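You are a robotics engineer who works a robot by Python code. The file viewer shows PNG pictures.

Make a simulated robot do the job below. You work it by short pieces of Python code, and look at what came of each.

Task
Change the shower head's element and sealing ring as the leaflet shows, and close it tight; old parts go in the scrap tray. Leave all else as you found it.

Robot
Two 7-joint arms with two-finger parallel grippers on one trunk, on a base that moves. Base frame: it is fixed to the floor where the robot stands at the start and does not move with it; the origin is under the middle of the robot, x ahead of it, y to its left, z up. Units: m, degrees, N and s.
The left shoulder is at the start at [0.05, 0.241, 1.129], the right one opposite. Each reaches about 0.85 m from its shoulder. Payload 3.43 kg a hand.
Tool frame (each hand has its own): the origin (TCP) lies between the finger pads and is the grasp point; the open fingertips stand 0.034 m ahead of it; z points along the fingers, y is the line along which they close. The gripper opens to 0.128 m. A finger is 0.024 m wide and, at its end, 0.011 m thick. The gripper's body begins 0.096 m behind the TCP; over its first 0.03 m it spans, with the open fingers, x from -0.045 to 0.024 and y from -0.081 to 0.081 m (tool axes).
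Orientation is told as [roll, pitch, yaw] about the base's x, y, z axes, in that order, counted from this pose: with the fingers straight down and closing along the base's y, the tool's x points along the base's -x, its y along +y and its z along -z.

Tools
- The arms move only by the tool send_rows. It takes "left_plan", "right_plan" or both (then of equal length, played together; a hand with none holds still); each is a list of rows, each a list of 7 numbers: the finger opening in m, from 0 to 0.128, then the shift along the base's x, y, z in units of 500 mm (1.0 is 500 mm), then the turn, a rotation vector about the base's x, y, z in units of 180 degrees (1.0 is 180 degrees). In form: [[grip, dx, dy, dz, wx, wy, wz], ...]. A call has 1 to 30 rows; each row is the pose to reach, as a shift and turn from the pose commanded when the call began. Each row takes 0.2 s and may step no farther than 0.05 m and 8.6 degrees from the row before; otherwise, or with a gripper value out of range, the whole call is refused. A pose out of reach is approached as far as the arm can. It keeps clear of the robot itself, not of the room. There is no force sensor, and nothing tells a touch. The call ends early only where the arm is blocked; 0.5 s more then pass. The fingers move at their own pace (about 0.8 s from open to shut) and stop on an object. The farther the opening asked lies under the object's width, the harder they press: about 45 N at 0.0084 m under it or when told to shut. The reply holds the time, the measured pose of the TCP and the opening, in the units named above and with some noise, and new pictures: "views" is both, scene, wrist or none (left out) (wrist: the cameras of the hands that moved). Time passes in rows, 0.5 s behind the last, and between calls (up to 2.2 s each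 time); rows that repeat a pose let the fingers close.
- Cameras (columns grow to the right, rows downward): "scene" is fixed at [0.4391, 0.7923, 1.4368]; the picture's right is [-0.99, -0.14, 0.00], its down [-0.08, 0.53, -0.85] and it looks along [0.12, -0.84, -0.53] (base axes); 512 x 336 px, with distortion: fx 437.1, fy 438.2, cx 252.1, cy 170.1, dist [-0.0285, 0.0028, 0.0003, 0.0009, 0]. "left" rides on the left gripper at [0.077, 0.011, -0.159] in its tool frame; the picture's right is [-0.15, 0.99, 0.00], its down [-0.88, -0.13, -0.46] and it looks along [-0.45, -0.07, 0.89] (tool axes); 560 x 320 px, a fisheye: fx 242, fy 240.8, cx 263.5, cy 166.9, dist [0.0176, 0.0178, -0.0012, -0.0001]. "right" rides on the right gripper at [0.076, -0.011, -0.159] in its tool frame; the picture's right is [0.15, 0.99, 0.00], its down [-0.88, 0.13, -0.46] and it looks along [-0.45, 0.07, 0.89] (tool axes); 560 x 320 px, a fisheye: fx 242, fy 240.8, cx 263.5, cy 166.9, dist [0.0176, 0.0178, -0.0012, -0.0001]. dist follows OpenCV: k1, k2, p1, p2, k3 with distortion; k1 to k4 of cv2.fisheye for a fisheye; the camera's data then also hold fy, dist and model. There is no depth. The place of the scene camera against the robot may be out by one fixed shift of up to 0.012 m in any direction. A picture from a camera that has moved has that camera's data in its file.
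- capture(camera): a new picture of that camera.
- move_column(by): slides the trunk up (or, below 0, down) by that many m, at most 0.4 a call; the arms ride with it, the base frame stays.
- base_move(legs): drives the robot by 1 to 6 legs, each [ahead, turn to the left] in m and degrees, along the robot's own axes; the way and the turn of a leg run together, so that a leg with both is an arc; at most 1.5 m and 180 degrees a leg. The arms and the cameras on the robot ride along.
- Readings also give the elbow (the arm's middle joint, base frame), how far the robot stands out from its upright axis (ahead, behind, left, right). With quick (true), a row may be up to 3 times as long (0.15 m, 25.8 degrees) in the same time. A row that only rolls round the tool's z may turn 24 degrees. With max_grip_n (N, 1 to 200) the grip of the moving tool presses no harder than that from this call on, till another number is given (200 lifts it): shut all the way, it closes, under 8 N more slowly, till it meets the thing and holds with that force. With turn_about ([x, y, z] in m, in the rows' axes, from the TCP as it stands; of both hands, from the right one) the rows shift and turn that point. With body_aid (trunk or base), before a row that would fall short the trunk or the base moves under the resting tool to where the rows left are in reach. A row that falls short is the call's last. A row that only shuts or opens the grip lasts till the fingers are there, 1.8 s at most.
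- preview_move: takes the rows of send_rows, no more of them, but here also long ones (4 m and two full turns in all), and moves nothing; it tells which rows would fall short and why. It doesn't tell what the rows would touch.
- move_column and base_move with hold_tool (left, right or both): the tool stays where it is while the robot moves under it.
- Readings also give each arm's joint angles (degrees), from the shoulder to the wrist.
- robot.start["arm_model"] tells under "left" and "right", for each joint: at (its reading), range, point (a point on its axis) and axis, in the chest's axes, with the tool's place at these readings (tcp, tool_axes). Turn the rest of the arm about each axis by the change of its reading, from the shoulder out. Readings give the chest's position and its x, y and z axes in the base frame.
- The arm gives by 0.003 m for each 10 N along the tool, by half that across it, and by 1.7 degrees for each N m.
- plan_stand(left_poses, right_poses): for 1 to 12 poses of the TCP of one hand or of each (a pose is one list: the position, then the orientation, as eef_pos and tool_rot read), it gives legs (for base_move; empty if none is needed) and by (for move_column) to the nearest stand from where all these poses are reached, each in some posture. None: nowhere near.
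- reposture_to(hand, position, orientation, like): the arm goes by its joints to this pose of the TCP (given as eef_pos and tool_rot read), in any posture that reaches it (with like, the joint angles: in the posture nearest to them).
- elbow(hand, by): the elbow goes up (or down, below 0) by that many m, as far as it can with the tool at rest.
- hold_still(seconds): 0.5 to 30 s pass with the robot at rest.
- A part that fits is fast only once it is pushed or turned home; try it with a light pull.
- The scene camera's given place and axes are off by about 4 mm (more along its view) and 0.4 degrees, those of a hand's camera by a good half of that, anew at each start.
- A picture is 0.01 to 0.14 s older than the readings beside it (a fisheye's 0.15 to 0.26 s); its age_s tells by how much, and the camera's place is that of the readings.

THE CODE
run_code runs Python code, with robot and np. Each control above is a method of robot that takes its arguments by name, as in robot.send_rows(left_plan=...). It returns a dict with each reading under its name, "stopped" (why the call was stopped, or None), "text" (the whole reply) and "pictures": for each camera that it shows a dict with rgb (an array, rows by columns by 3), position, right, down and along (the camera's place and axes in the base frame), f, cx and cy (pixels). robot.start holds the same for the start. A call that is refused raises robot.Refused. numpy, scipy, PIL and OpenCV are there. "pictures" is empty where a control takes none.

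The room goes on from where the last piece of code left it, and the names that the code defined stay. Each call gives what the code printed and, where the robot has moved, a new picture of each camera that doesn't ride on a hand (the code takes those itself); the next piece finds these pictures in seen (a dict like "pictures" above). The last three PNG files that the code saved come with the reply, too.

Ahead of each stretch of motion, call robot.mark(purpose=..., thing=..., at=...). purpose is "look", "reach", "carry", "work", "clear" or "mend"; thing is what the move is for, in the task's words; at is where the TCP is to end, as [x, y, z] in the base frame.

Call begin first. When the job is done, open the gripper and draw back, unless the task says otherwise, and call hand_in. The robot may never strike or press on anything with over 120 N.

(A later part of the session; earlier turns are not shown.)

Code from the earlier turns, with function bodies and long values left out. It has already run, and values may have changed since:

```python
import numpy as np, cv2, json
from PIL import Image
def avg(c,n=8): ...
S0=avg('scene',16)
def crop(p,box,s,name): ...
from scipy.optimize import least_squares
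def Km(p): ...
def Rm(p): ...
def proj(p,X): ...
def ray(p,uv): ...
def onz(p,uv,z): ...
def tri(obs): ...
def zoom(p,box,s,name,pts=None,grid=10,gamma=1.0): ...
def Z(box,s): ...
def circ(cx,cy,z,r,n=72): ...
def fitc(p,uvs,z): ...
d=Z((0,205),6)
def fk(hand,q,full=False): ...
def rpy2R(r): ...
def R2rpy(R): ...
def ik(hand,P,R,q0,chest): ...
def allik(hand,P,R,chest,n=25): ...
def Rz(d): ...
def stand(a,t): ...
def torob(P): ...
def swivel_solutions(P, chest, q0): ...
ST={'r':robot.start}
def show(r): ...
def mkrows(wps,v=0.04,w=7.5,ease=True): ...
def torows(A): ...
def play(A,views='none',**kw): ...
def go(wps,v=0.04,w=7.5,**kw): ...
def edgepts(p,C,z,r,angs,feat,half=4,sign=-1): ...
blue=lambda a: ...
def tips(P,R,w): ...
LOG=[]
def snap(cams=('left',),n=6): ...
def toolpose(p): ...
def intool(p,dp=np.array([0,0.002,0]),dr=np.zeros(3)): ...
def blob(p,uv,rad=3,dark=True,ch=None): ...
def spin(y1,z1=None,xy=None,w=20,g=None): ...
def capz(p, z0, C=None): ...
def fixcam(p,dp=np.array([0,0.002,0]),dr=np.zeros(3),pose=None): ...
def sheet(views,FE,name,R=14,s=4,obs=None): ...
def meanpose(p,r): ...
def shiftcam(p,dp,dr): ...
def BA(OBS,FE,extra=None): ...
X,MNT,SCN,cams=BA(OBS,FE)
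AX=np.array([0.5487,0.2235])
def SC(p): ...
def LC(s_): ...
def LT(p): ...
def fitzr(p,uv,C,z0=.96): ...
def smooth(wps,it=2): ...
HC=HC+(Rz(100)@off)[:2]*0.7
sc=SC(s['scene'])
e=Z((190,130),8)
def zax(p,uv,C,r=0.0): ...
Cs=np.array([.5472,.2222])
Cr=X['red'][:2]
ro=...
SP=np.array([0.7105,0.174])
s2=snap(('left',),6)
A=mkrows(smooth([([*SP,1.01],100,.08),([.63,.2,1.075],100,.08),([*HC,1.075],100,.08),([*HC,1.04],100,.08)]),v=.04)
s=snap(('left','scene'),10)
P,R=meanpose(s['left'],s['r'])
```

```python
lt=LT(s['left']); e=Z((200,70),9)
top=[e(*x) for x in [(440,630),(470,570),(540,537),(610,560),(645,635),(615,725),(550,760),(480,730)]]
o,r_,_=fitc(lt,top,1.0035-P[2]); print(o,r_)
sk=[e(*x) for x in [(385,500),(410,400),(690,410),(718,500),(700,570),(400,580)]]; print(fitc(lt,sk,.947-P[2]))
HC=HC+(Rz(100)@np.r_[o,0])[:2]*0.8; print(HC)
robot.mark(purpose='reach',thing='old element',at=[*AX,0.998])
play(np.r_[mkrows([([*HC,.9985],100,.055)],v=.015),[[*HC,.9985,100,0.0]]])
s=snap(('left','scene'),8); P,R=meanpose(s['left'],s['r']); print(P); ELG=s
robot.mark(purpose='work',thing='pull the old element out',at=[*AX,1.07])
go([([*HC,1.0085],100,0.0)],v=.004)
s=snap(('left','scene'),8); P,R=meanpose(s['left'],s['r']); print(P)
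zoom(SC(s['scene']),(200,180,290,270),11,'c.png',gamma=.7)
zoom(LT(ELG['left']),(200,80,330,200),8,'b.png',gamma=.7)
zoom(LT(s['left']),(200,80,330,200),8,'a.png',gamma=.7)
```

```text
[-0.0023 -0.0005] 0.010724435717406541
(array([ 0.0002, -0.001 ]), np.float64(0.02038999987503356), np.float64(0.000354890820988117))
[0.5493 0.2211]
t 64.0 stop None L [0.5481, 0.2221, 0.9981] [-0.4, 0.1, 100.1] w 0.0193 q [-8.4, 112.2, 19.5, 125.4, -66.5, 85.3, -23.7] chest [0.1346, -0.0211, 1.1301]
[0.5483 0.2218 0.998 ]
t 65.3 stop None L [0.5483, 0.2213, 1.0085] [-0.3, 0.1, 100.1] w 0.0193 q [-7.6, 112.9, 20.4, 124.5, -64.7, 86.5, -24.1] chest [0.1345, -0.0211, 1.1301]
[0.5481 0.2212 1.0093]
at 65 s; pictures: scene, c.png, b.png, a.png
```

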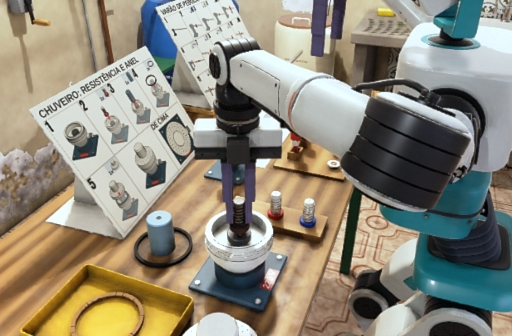

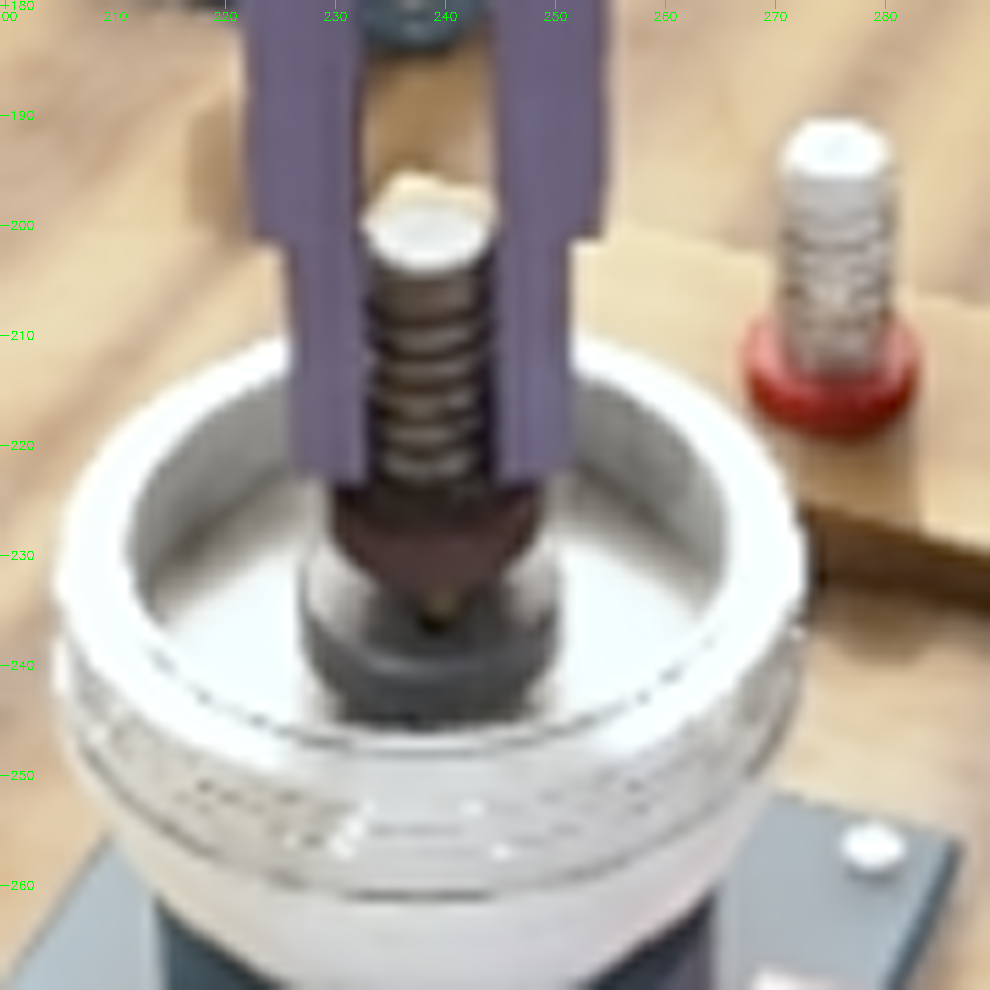

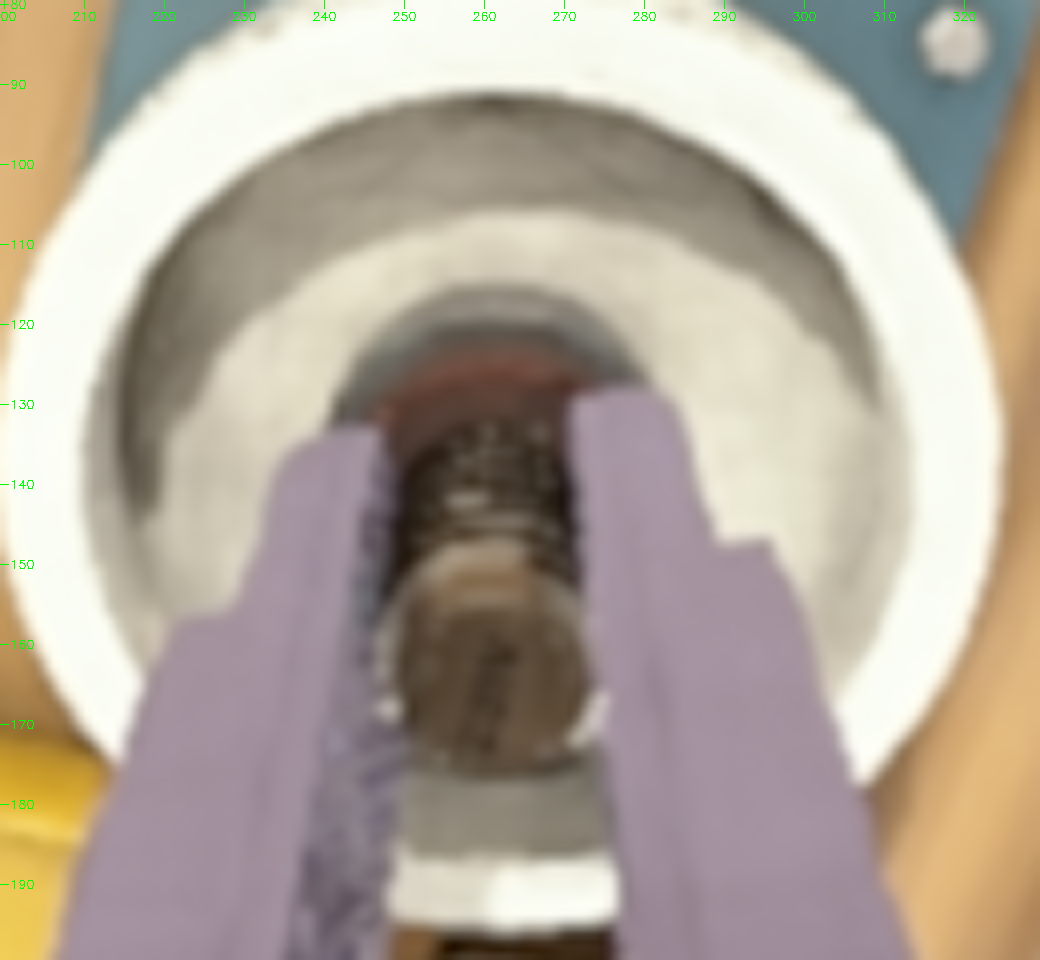

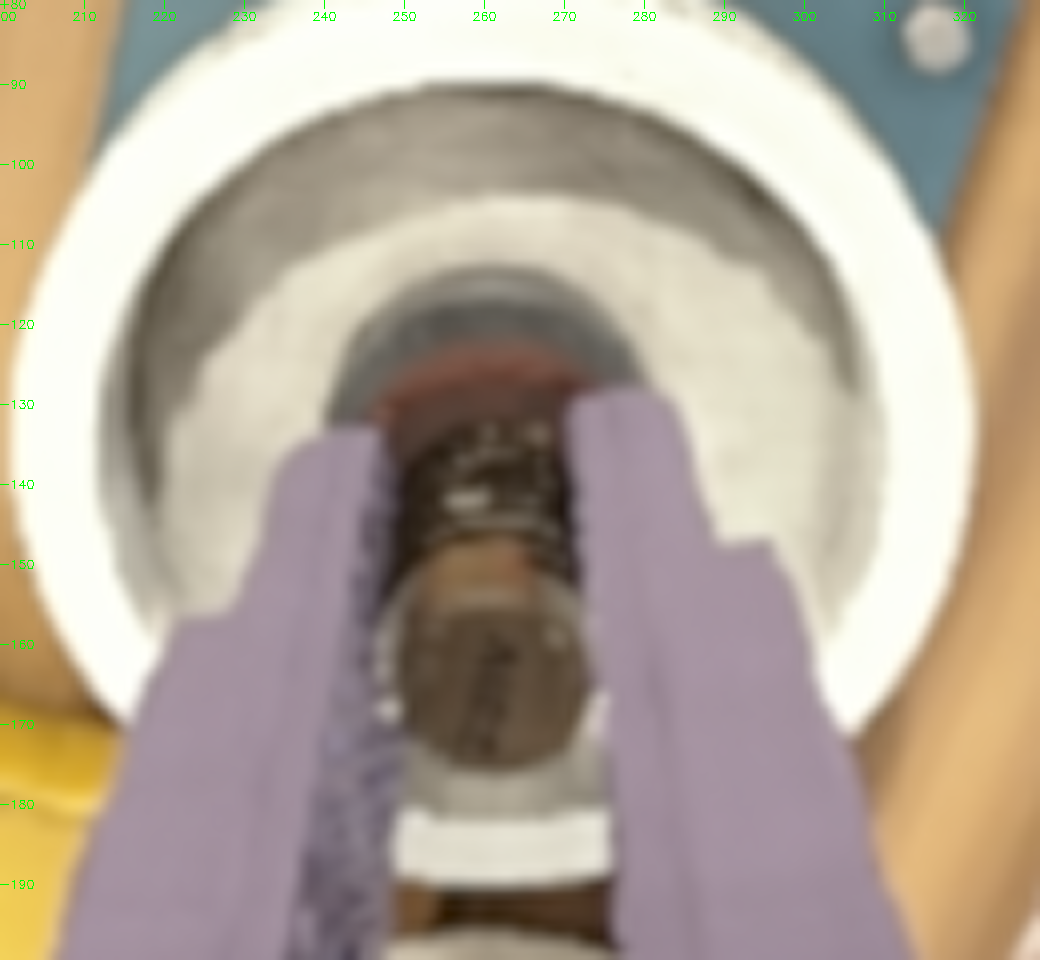

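```python
go([([*HC,1.075],100,0.0)],v=.02)
s=snap(('left','scene','right'),16); P,R=meanpose(s['left'],s['r']); print(P); PINV=s
zoom(SC(s['scene']),(210,155,270,255),12,'c.png',gamma=.6)
zoom(s['right'],(410,115,490,185),13,'b.png',gamma=.6)
zoom(LT(s['left']),(225,85,300,160),13,'a.png',gamma=.6)
```

```text
t 66.9 stop None L [0.5476, 0.223, 1.0733] [-0.3, 0.0, 100.1] w 0.0193 q [-4.1, 117.2, 26.2, 117.6, -56.3, 94.3, -27.2] chest [0.1345, -0.0193, 1.127]
[0.5478 0.2237 1.0739]
at 67 s; pictures: scene, c.png, b.png, a.png
```

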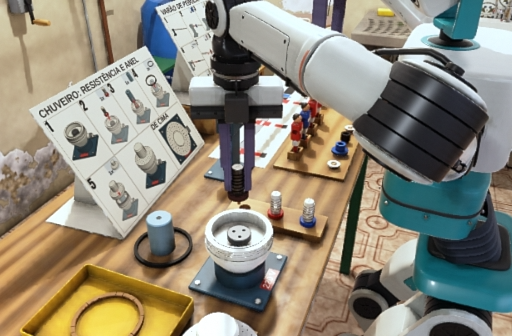

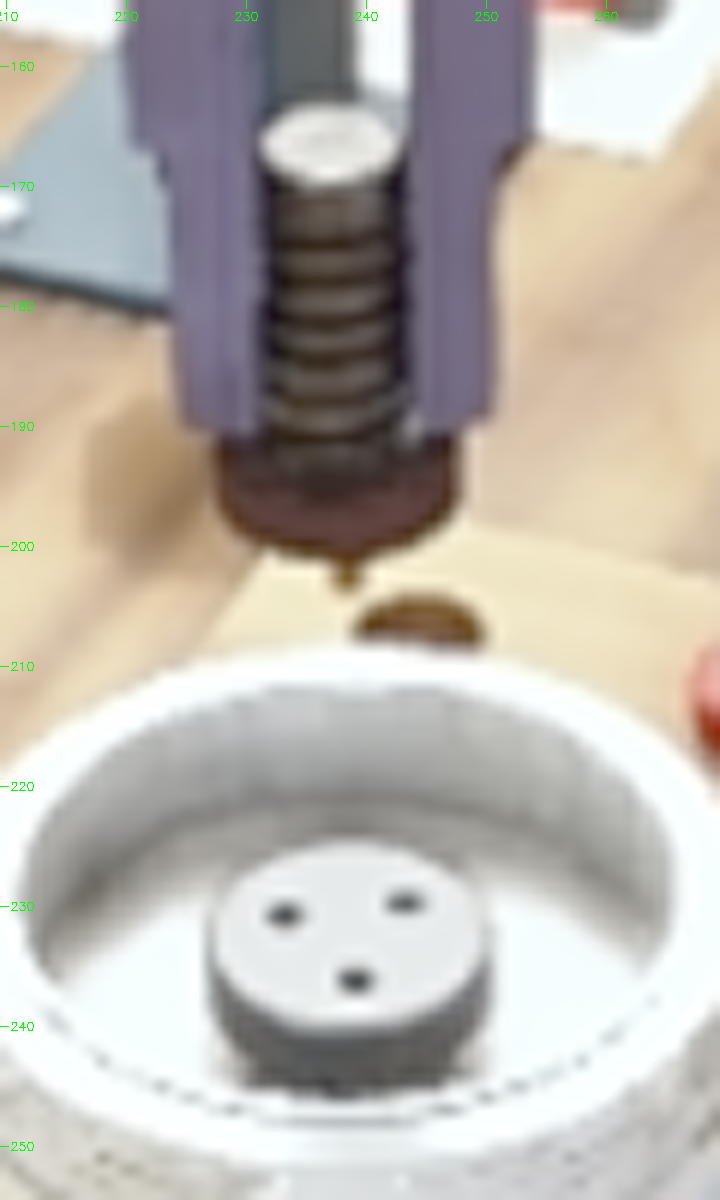

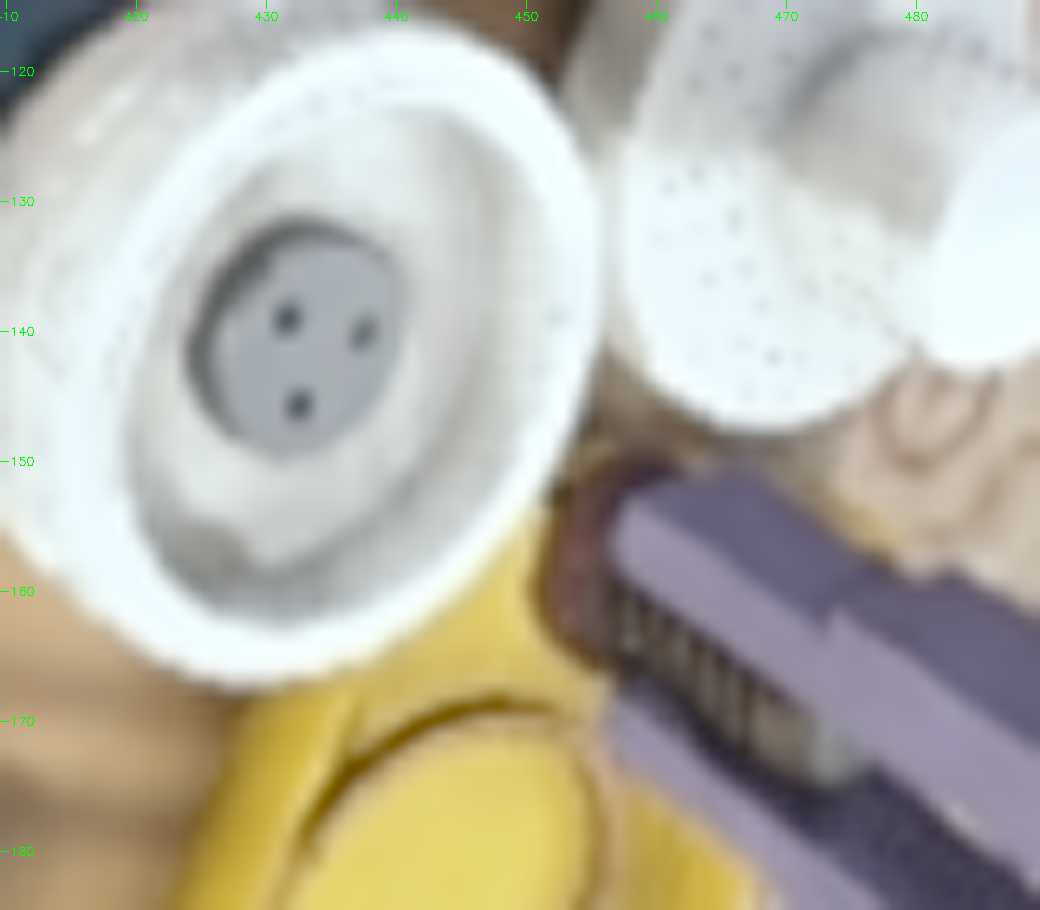

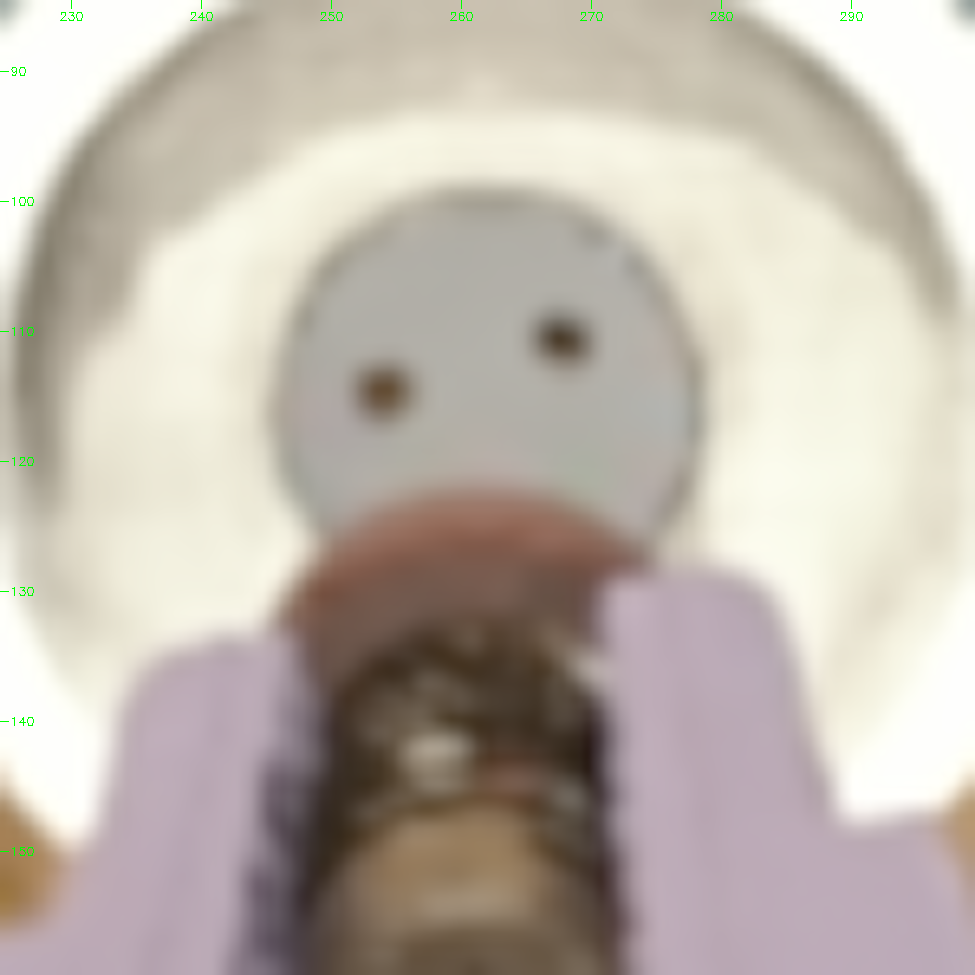

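```python
sc=SC(s['scene']); lc=LC(s); e=Z((210,155),12); g=Z((225,85),13)
hs=[blob(s['scene'],e(*x),2) for x in [(285,913),(403,902),(355,980)]]
hl=[blob(s['left'],g(*x),3) for x in [(383,390),(562,338)]]
print([tri([(sc,hs[i]),(lc,hl[i])]) for i in range(2)])
Hs=onz(sc,hs,.947); Hl=onz(lc,hl,.947); C3=Hs.mean(0); print(Hs,Hl,C3)
print([(np.degrees(np.arctan2(h[1]-C3[1],h[0]-C3[0])).round(1),np.linalg.norm(h-C3).round(4)) for h in Hs])
print('edge dir',np.degrees(np.arctan2(*(Hl[0]-Hl[1])[[1,0]])),np.linalg.norm(Hl[0]-Hl[1]))
print('plate dir',np.degrees(np.arctan2(*(X['b3']+X['b4']-X['b1']-X['b2'])[[1,0]])))
pin=e(347,582); Cp=np.array([.548,.2232]); 
f=least_squares(lambda x:proj(sc,[Cp[0]+.01*np.cos(x[0]),Cp[1]+.01*np.sin(x[0]),x[1]])[0]-pin,[1.8,1.01]); print('pin',np.degrees(f.x[0]),f.x[1],'collar bottom',zax(sc,e(340,560),Cp,.017),'top',zax(sc,e(330,142),Cp))
zoom(LT(ELG['left']),(240,145,280,185),20,'a.png',gamma=.6)
zoom(LOG[5]['left'],(180,0,400,80),7,'b.png',gamma=3)
```

```text
[(array([0.558 , 0.2216, 0.9484]), [array([0.3, 0. ]), array([-0.4,  0.1])]), (array([0.5414, 0.2162, 0.9483]), [array([0.3, 0. ]), array([-0.4,  0. ])])]
[[0.5588 0.2201 0.947 ]
 [0.5422 0.2147 0.947 ]
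 [0.5463 0.2326 0.947 ]] [[0.5576 0.2219 0.947 ]
 [0.5409 0.2164 0.947 ]] [0.5491 0.2225 0.947 ]
[(np.float64(-13.9), np.float64(0.01)), (np.float64(-131.7), np.float64(0.0104)), (np.float64(105.1), np.float64(0.0105))]
edge dir 18.276496805266788 0.017523172037811074
plate dir -12.735321336982167
pin 100.35078418148657 1.0172289396349266 collar bottom 1.0260381274194403 top 1.0804478556585886
at 67 s; pictures: a.png, b.png
```

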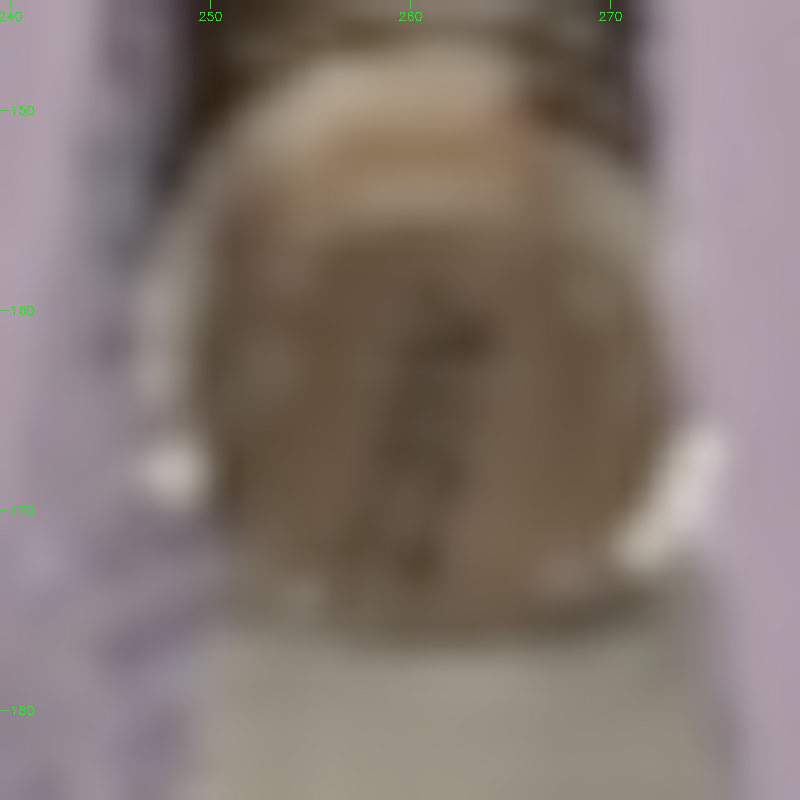

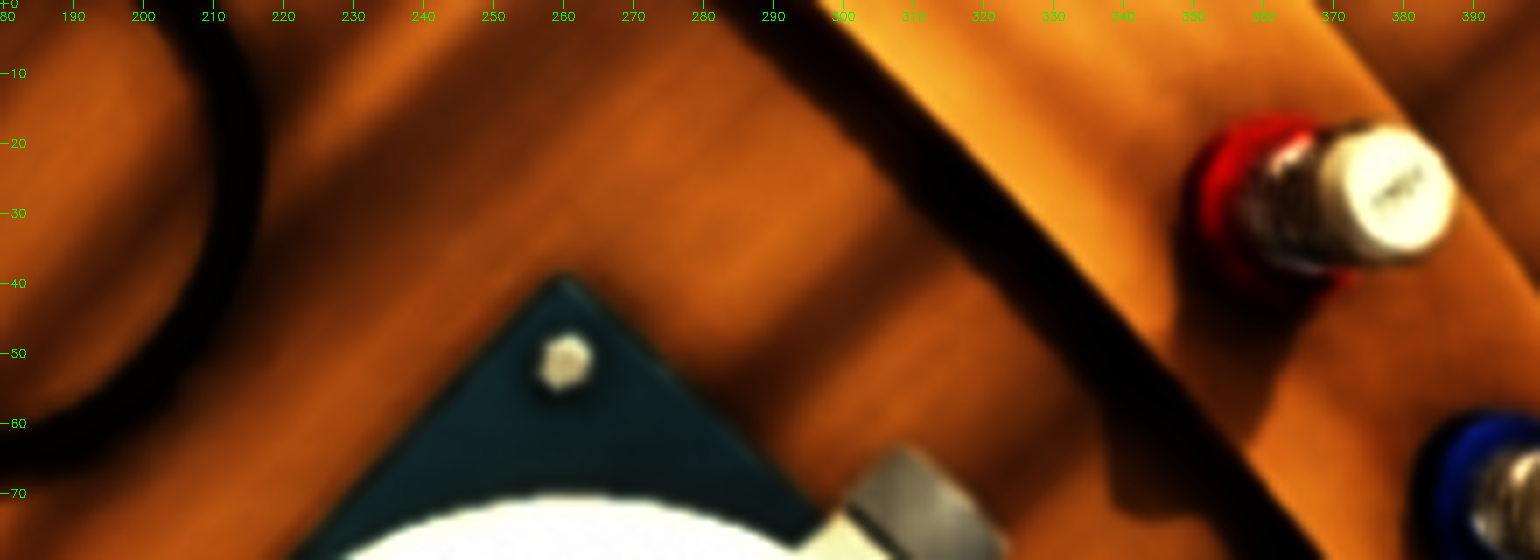

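```python
TE=np.array([0.728,0.367])
robot.mark(purpose='carry',thing='old element to the scrap tray',at=[*TE,0.912])
A=mkrows(smooth([([.65,.305,1.075],100,0),([*TE,1.02],100,0),([*TE,.92],100,0)]),v=.042)
t=robot.preview_move(left_plan=torows(A))['text']; print(t)
if t.startswith('every'):
    play(np.r_[A,[[*TE,.914,100,0],[*TE,.911,100,0]]])
    s=snap(('left','scene'),8); P,R=meanpose(s['left'],s['r']); print(P)
    zoom(SC(s['scene']),(40,240,200,336),8,'c.png')
    zoom(LT(s['left']),(160,50,370,220),6,'a.png')
```

```text
every row is in reach
t 69.6 stop None L [0.7272, 0.3672, 0.9143] [0.0, -0.1, 99.9] w 0.0193 q [-44.0, 118.9, 22.9, 75.4, -62.9, 72.9, -65.9] chest [0.134, -0.0196, 1.1272]
[0.7267 0.3676 0.9139]
at 70 s; pictures: scene, c.png, a.png
```

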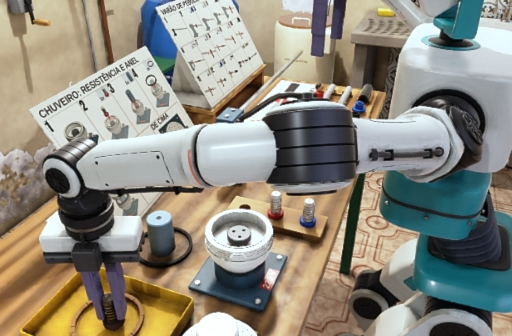

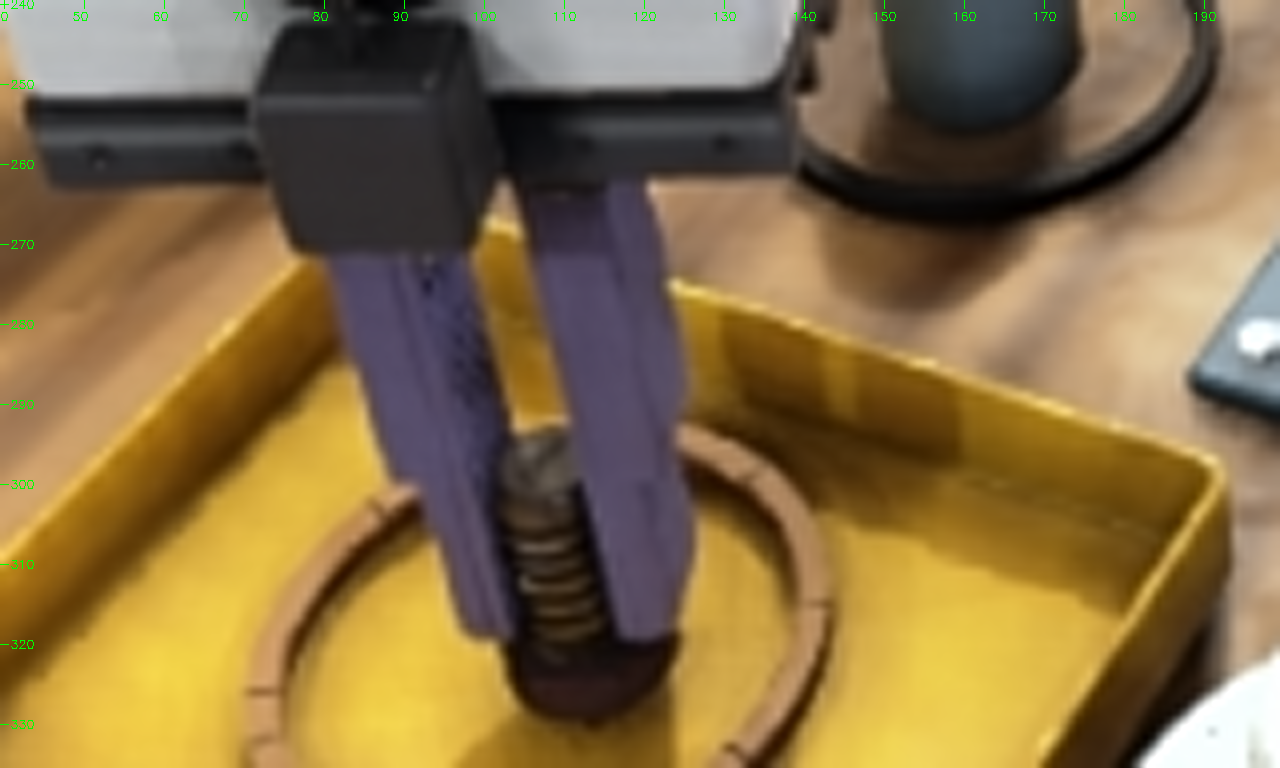

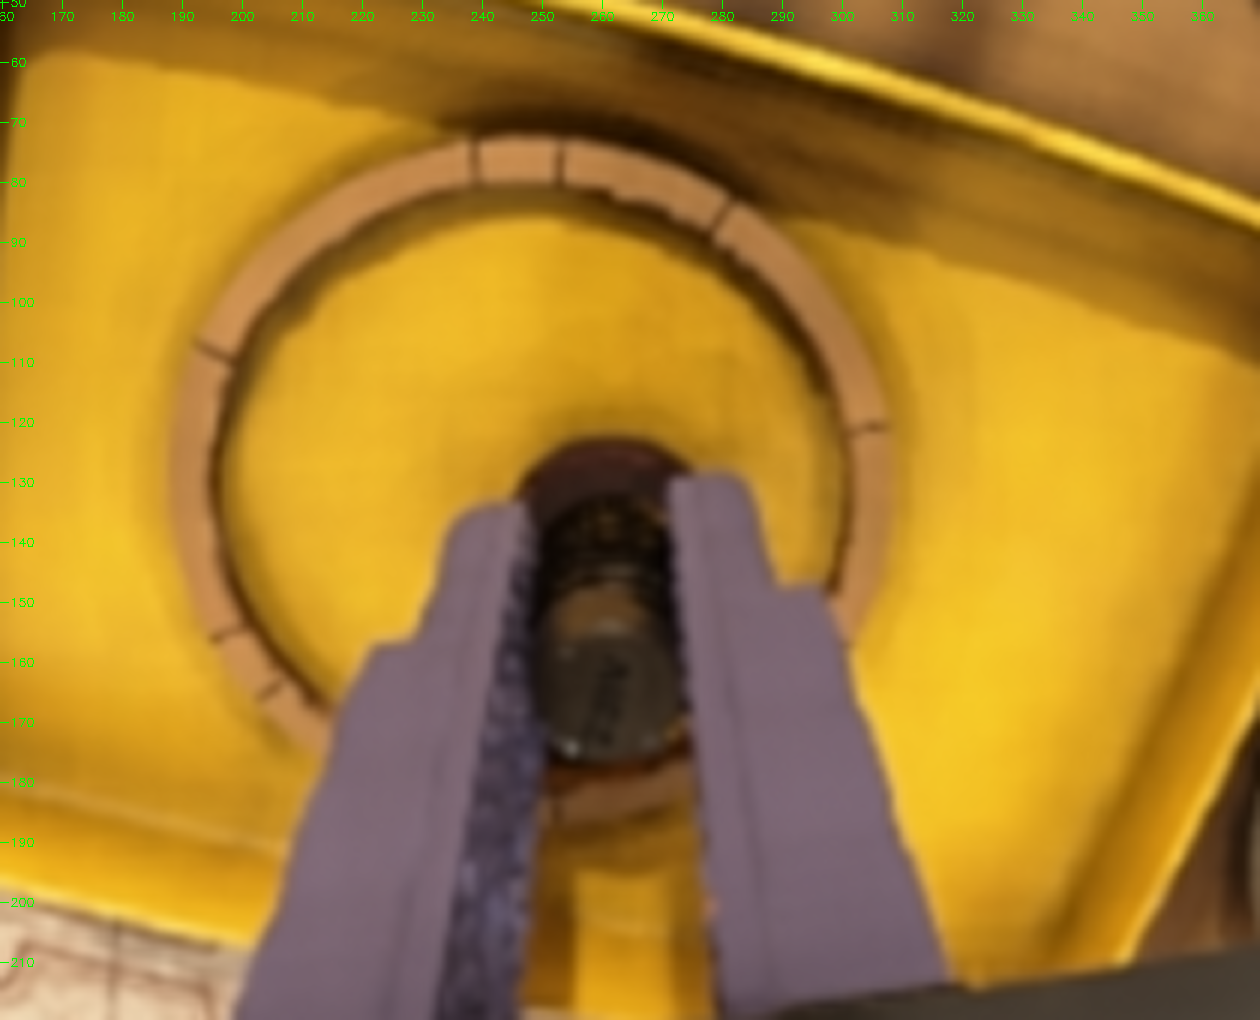

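```python
robot.mark(purpose='clear',thing='old element',at=[*TE,0.98])
play([[*TE,.9142,100,0],[*TE,.9142,100,.046]])
RE=X['red'][:2]+[.0008,-.0005]
robot.mark(purpose='reach',thing='new element (red, 220 V)',at=[*RE,0.955])
A=mkrows(smooth([([*TE,1.02],100,.046),([.63,.23,1.05],100,.046),([*RE,1.03],100,.046),([*RE,.958],100,.046)]),v=.045)
print(A.round(3)); t=robot.preview_move(left_plan=torows(A))['text']; print(t)
if t.startswith('every'):
    play(A)
    s=snap(('left','scene'),16); P,R=meanpose(s['left'],s['r']); print(P)
    zoom(SC(s['scene']),(0,150,340,336),4,'c.png',grid=20)
    zoom(LT(s['left']),(220,95,380,175),10,'a.png',gamma=3)
```

```text
t 70.6 stop None L [0.7267, 0.3673, 0.9145] [0.1, -0.1, 100.0] w 0.0463 q [-44.6, 117.8, 24.8, 75.7, -64.5, 73.7, -65.3] chest [0.1347, -0.0197, 1.1292]
[[  0.728   0.367   0.933 100.      0.046]
 [  0.728   0.367   0.97  100.      0.046]
 [  0.718   0.353   1.007 100.      0.046]
 [  0.697   0.323   1.028 100.      0.046]
 [  0.673   0.289   1.037 100.      0.046]
 [  0.648   0.255   1.042 100.      0.046]
 [  0.623   0.221   1.044 100.      0.046]
 [  0.597   0.186   1.043 100.      0.046]
 [  0.572   0.152   1.041 100.      0.046]
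 [  0.547   0.118   1.036 100.      0.046]
 [  0.522   0.085   1.026 100.      0.046]
 [  0.503   0.06    1.    100.      0.046]
 [  0.502   0.059   0.971 100.      0.046]
 [  0.502   0.059   0.958 100.      0.046]]
every row is in reach
t 73.8 stop None L [0.5048, 0.0584, 0.9585] [0.1, -0.2, 100.0] w 0.0463 q [-40.8, 138.7, 49.4, 129.2, -63.4, 66.9, 5.8] chest [0.134, -0.0188, 1.1289]
[0.5046 0.0586 0.958 ]
at 74 s; pictures: scene, c.png, a.png
```

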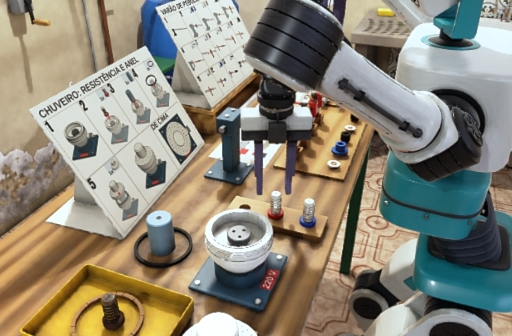

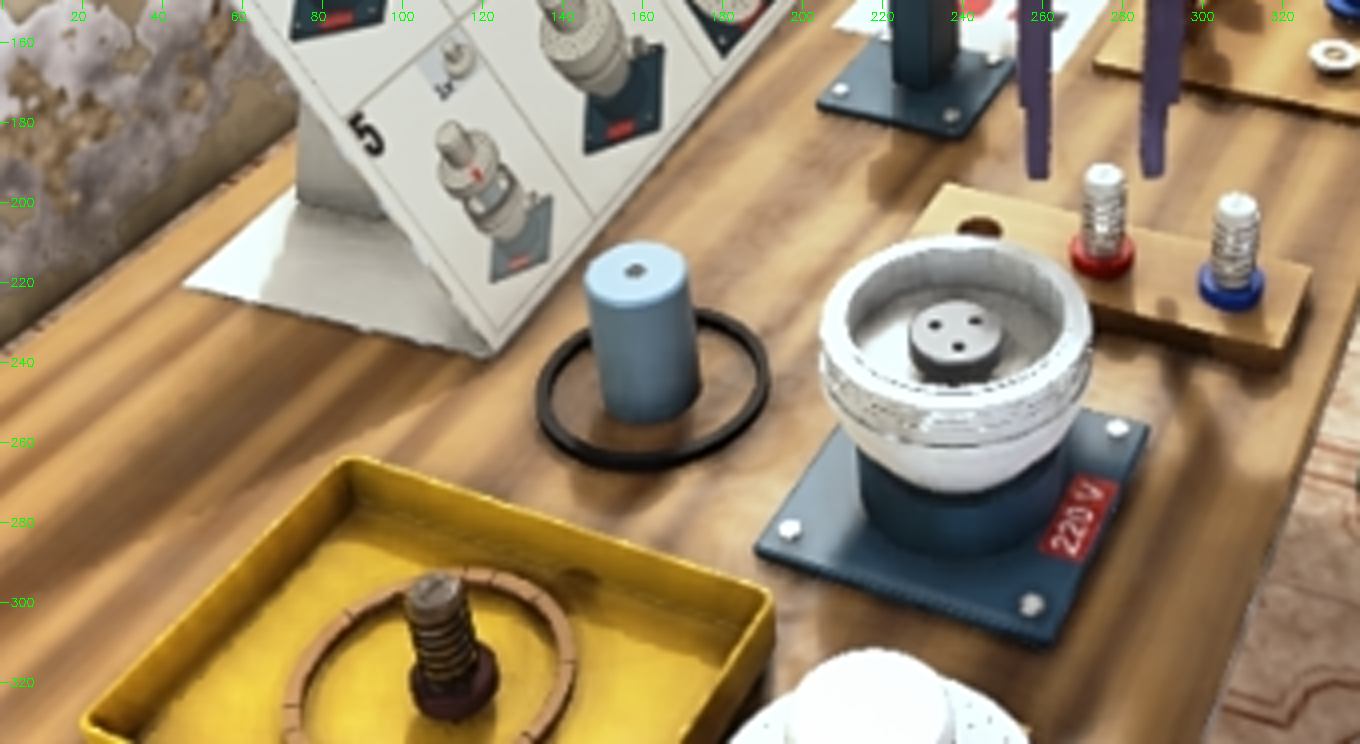

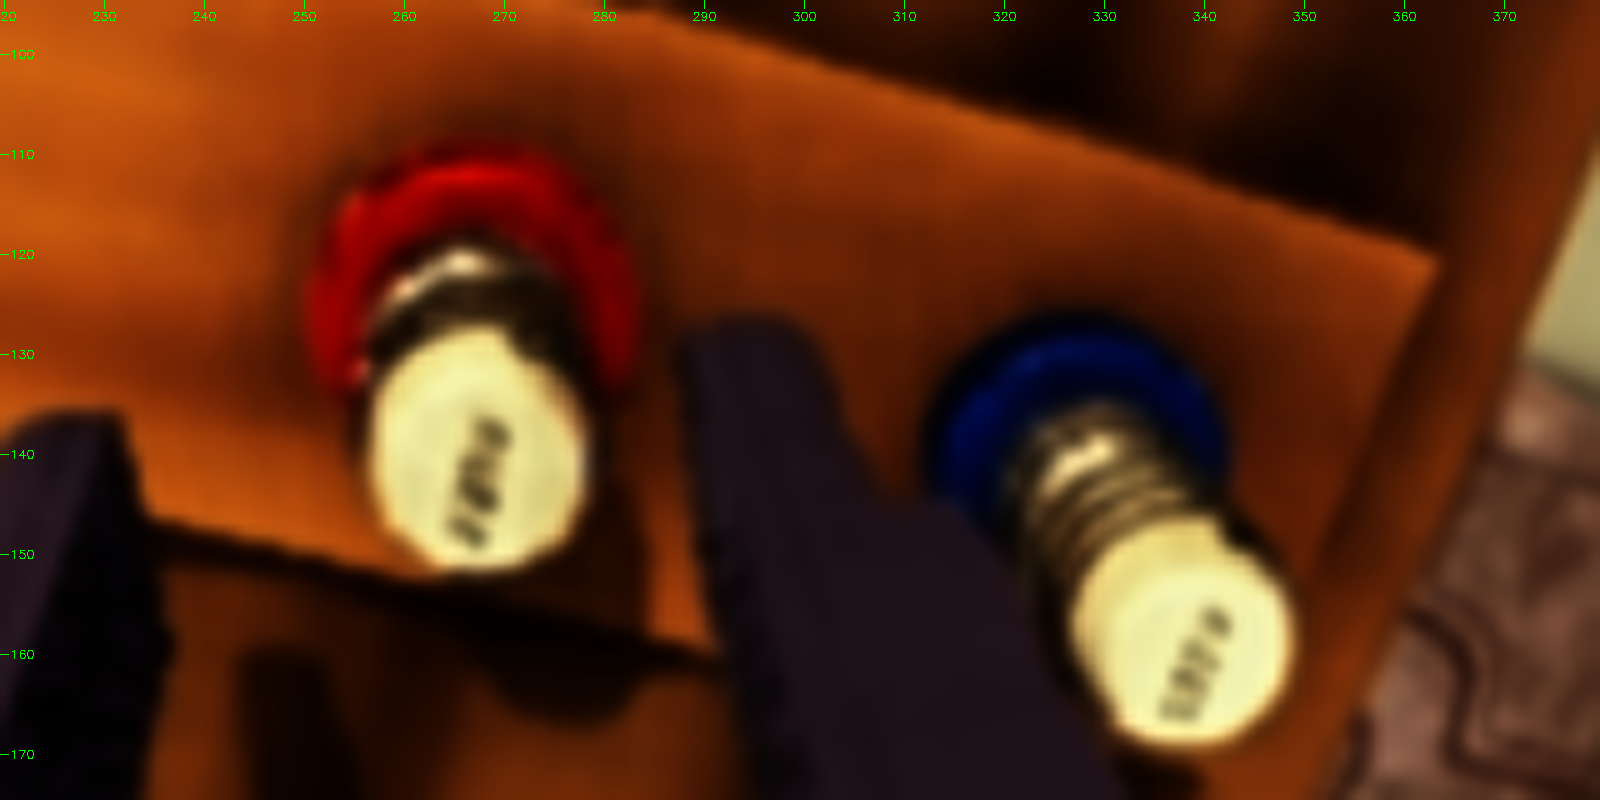

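```python
def topview(p,C,z,R=.014,n=280):
    g=np.linspace(-R,R,n); xx,yy=np.meshgrid(g,g); Xs=np.c_[C[0]+yy.ravel(),C[1]+xx.ravel(),np.full(n*n,z)]
    uv=proj(p,Xs).astype(np.float32)
    return cv2.remap(p['rgb'].astype(np.float32),uv[:,0].reshape(n,n),uv[:,1].reshape(n,n),cv2.INTER_CUBIC),g
def textang(p,C,z):
    im,g=topview(p,C,z); a=im.mean(2); xx,yy=np.meshgrid(g,g); m=np.hypot(xx,yy)<.0072
    w=np.clip(np.percentile(a[m],45)-a,0,None)*m; mx=(w*xx).sum()/w.sum(); my=(w*yy).sum()/w.sum()
    cxx=(w*(xx-mx)**2).sum(); cyy=(w*(yy-my)**2).sum(); cxy=(w*(xx-mx)*(yy-my)).sum()
    t=(a-a[m].min())/(a[m].max()-a[m].min()); 
    return np.degrees(.5*np.arctan2(2*cxy,cyy-cxx)),np.array([C[0]+my,C[1]+mx]),(t.clip(0,1)*255).astype(np.uint8)
lt=LT(s['left']); ims=[]
C=onz(lt,[(267.5,142.8)],.92-P[2])[0,:2]
for _ in range(2): an,C,im=textang(lt,C,.92-P[2])
print('new',an,C); ims.append(im); Cn=C
for nm,v in [('ELG',ELG),('PIN',PINV)]:
    l=LT(v['left']); C=onz(l,[(260.7,166.5)],.0055)[0,:2]
    for _ in range(2): an,C,im=textang(l,C,.0055)
    print(nm,an,C); ims.append(im)
Image.fromarray(np.hstack(ims)).resize((1680,560)).save('b.png')
e=Z((220,95),10)
print('collar',fitc(lt,[e(*x) for x in [(306,320),(325,225),(620,240),(641,320),(630,380),(320,380)]],.872-P[2]))
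print('top',fitc(lt,[e(*x) for x in [(368,450),(380,520),(430,565),(490,572),(560,545),(590,470),(575,410)]],.92-P[2]))
print(ST['r']['left_tool_rot'],ELG['r']['left_tool_rot'])
```

```text
new -19.27413174770157 [0.0011 0.0056]
ELG -36.84171065347441 [ 0.0006 -0.0012]
PIN 86.1201612851203 [ 0.0005 -0.0025]
collar (array([0.0008, 0.0058]), np.float64(0.018044084536032654), np.float64(0.0003356799016535264))
top (array([0.0001, 0.0058]), np.float64(0.00996433800004565), np.float64(0.00013681251115361888))
[0.1, -0.2, 100.0] [-0.4, 0.1, 100.1]
at 74 s; pictures: b.png
```

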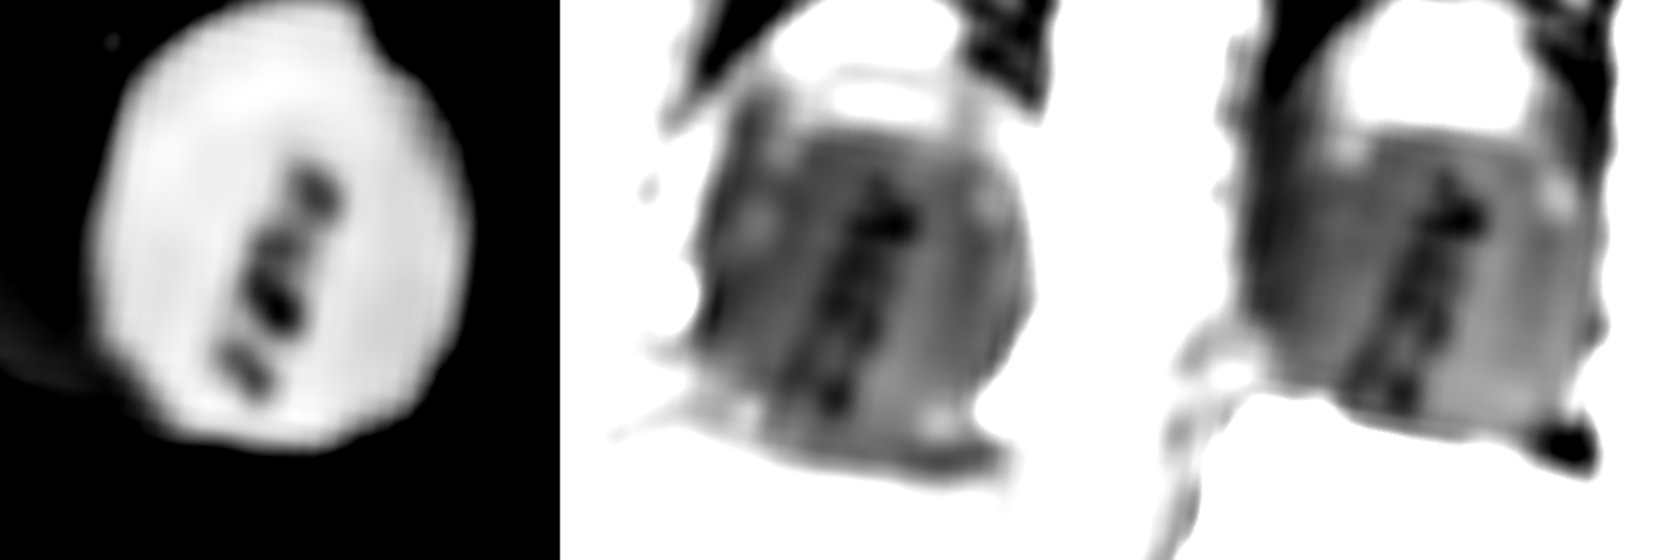

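```python
RE2=RE+(Rz(100)@np.array([.0006,.0057,0]))[:2]; print(RE2)
robot.mark(purpose='reach',thing='new element (red, 220 V)',at=[.499,.058,0.9145])
go([([*RE2,.94],100,.046),([*RE2,.9148],100,.046)],v=.015)
s=snap(('left',),8); P,R=meanpose(s['left'],s['r']); print(P)
lt=LT(s['left']); C=onz(lt,[(261,166.5)],.92-P[2])[0,:2]
for _ in range(2): an,C,im=textang(lt,C,.92-P[2])
print(an,C)
zoom(lt,(200,80,330,200),8,'a.png',gamma=1.5,pts=np.r_[circ(0,0,.92-P[2],.01),circ(0,0,.873-P[2],.017)])
```

```text
[0.4964 0.0584]
t 75.1 stop None L [0.4935, 0.0579, 0.9159] [0.1, -0.1, 100.0] w 0.0463 q [-45.4, 140.5, 46.5, 132.3, -70.6, 60.9, 11.1] chest [0.134, -0.0193, 1.1262]
[0.4942 0.0588 0.9158]
-34.84578035165153 [0.0063 0.0055]
at 75 s; pictures: scene, a.png
```

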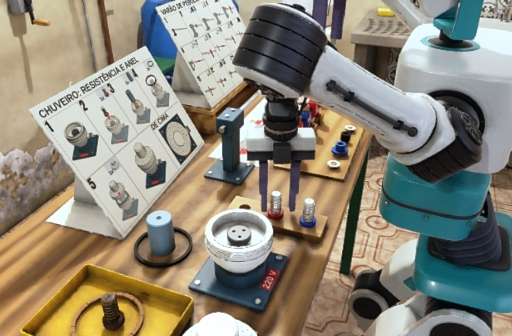

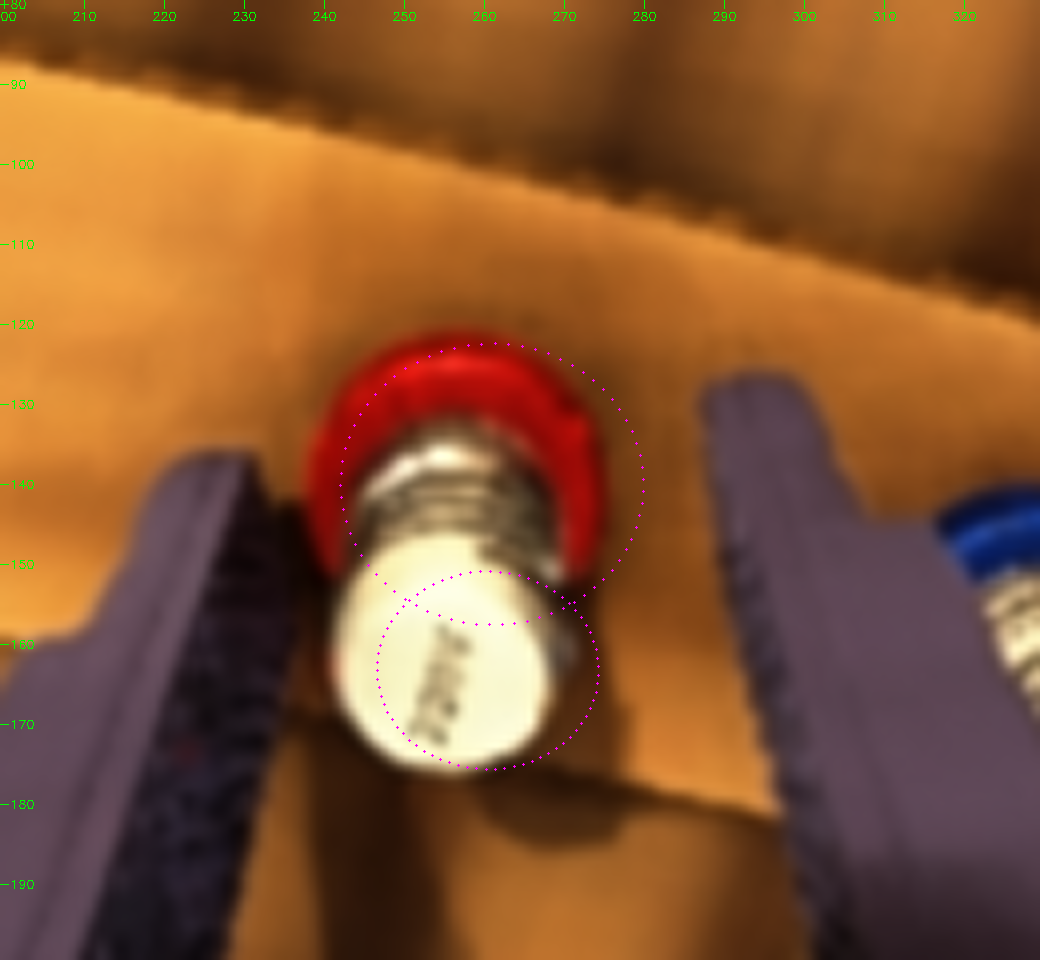

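```python
Lb=avg('left',10); print(toolpose(Lb)[0], toolpose(s['left'])[0])
def textc(p,uv,z):
    l=LT(p); C=onz(l,[uv],z)[0,:2]
    for _ in range(3): an,C,im=textang(l,C,z)
    return an,C
print(textc(Lb,(254.5,165.5),.0045),textc(s['left'],(254.5,165.5),.0045))
# model check
r=ST['r']; ch=np.array(r['chest axes']); p_,A_=fk('left',r['left_joint angles']); print(ch@p_+r['chest position'], r['robot x, y, heading'], ch)
```

```text
[0.4949 0.0597 0.9157] [0.4949 0.0597 0.9157]
(np.float64(-20.204782884931685), array([ 0.0009, -0.0047])) (np.float64(-20.22592479886302), array([ 0.0009, -0.0046]))
[0.3956 0.2416 0.9144] [0.1316, -0.0218, -16.3] [[ 0.9594 -0.2819 -0.0001]
 [ 0.2819  0.9594  0.0001]
 [ 0.0001 -0.0001  1.    ]]
at 75 s; pictures: none, as the robot has not moved
```

```python
RE3=RE2+(Rz(100)@np.array([.0003,-.0042,0]))[:2]; print(RE3)
play([[*RE3,.9142,100,.046]])
s=snap(('left',),8); P,R=meanpose(s['left'],s['r']); print(P)
an,C=textc(s['left'],(260,165.5),.0055); print(an,C)
if abs(C[1])<.0016:
    play([[*RE3,.9142,100,0.0]])
    s=snap(('left',),8); P,R=meanpose(s['left'],s['r']); print(P); print(textc(s['left'],(260.5,166),.0055))
zoom(LT(s['left']),(200,80,330,200),8,'a.png',gamma=1.5,pts=np.r_[circ(0,0,.92-P[2],.01),circ(0,0,.873-P[2],.017)])
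```

```text
[0.5005 0.0595]
t 75.8 stop None L [0.4987, 0.0598, 0.9145] [0.1, -0.1, 100.0] w 0.0463 q [-45.6, 140.2, 46.2, 131.7, -70.8, 61.0, 10.2] chest [0.1339, -0.0192, 1.1262]
[0.4988 0.0597 0.9145]
-24.207589151992263 [ 0.0004 -0.0005]
t 76.7 stop None L [0.4988, 0.0596, 0.9145] [0.1, -0.1, 99.9] w 0.0192 q [-45.6, 140.2, 46.2, 131.7, -70.7, 61.0, 10.2] chest [0.1339, -0.0192, 1.1262]
[0.4988 0.0595 0.9146]
(np.float64(-30.105092911258996), array([ 0.0008, -0.0007]))
at 77 s; pictures: scene, a.png
```

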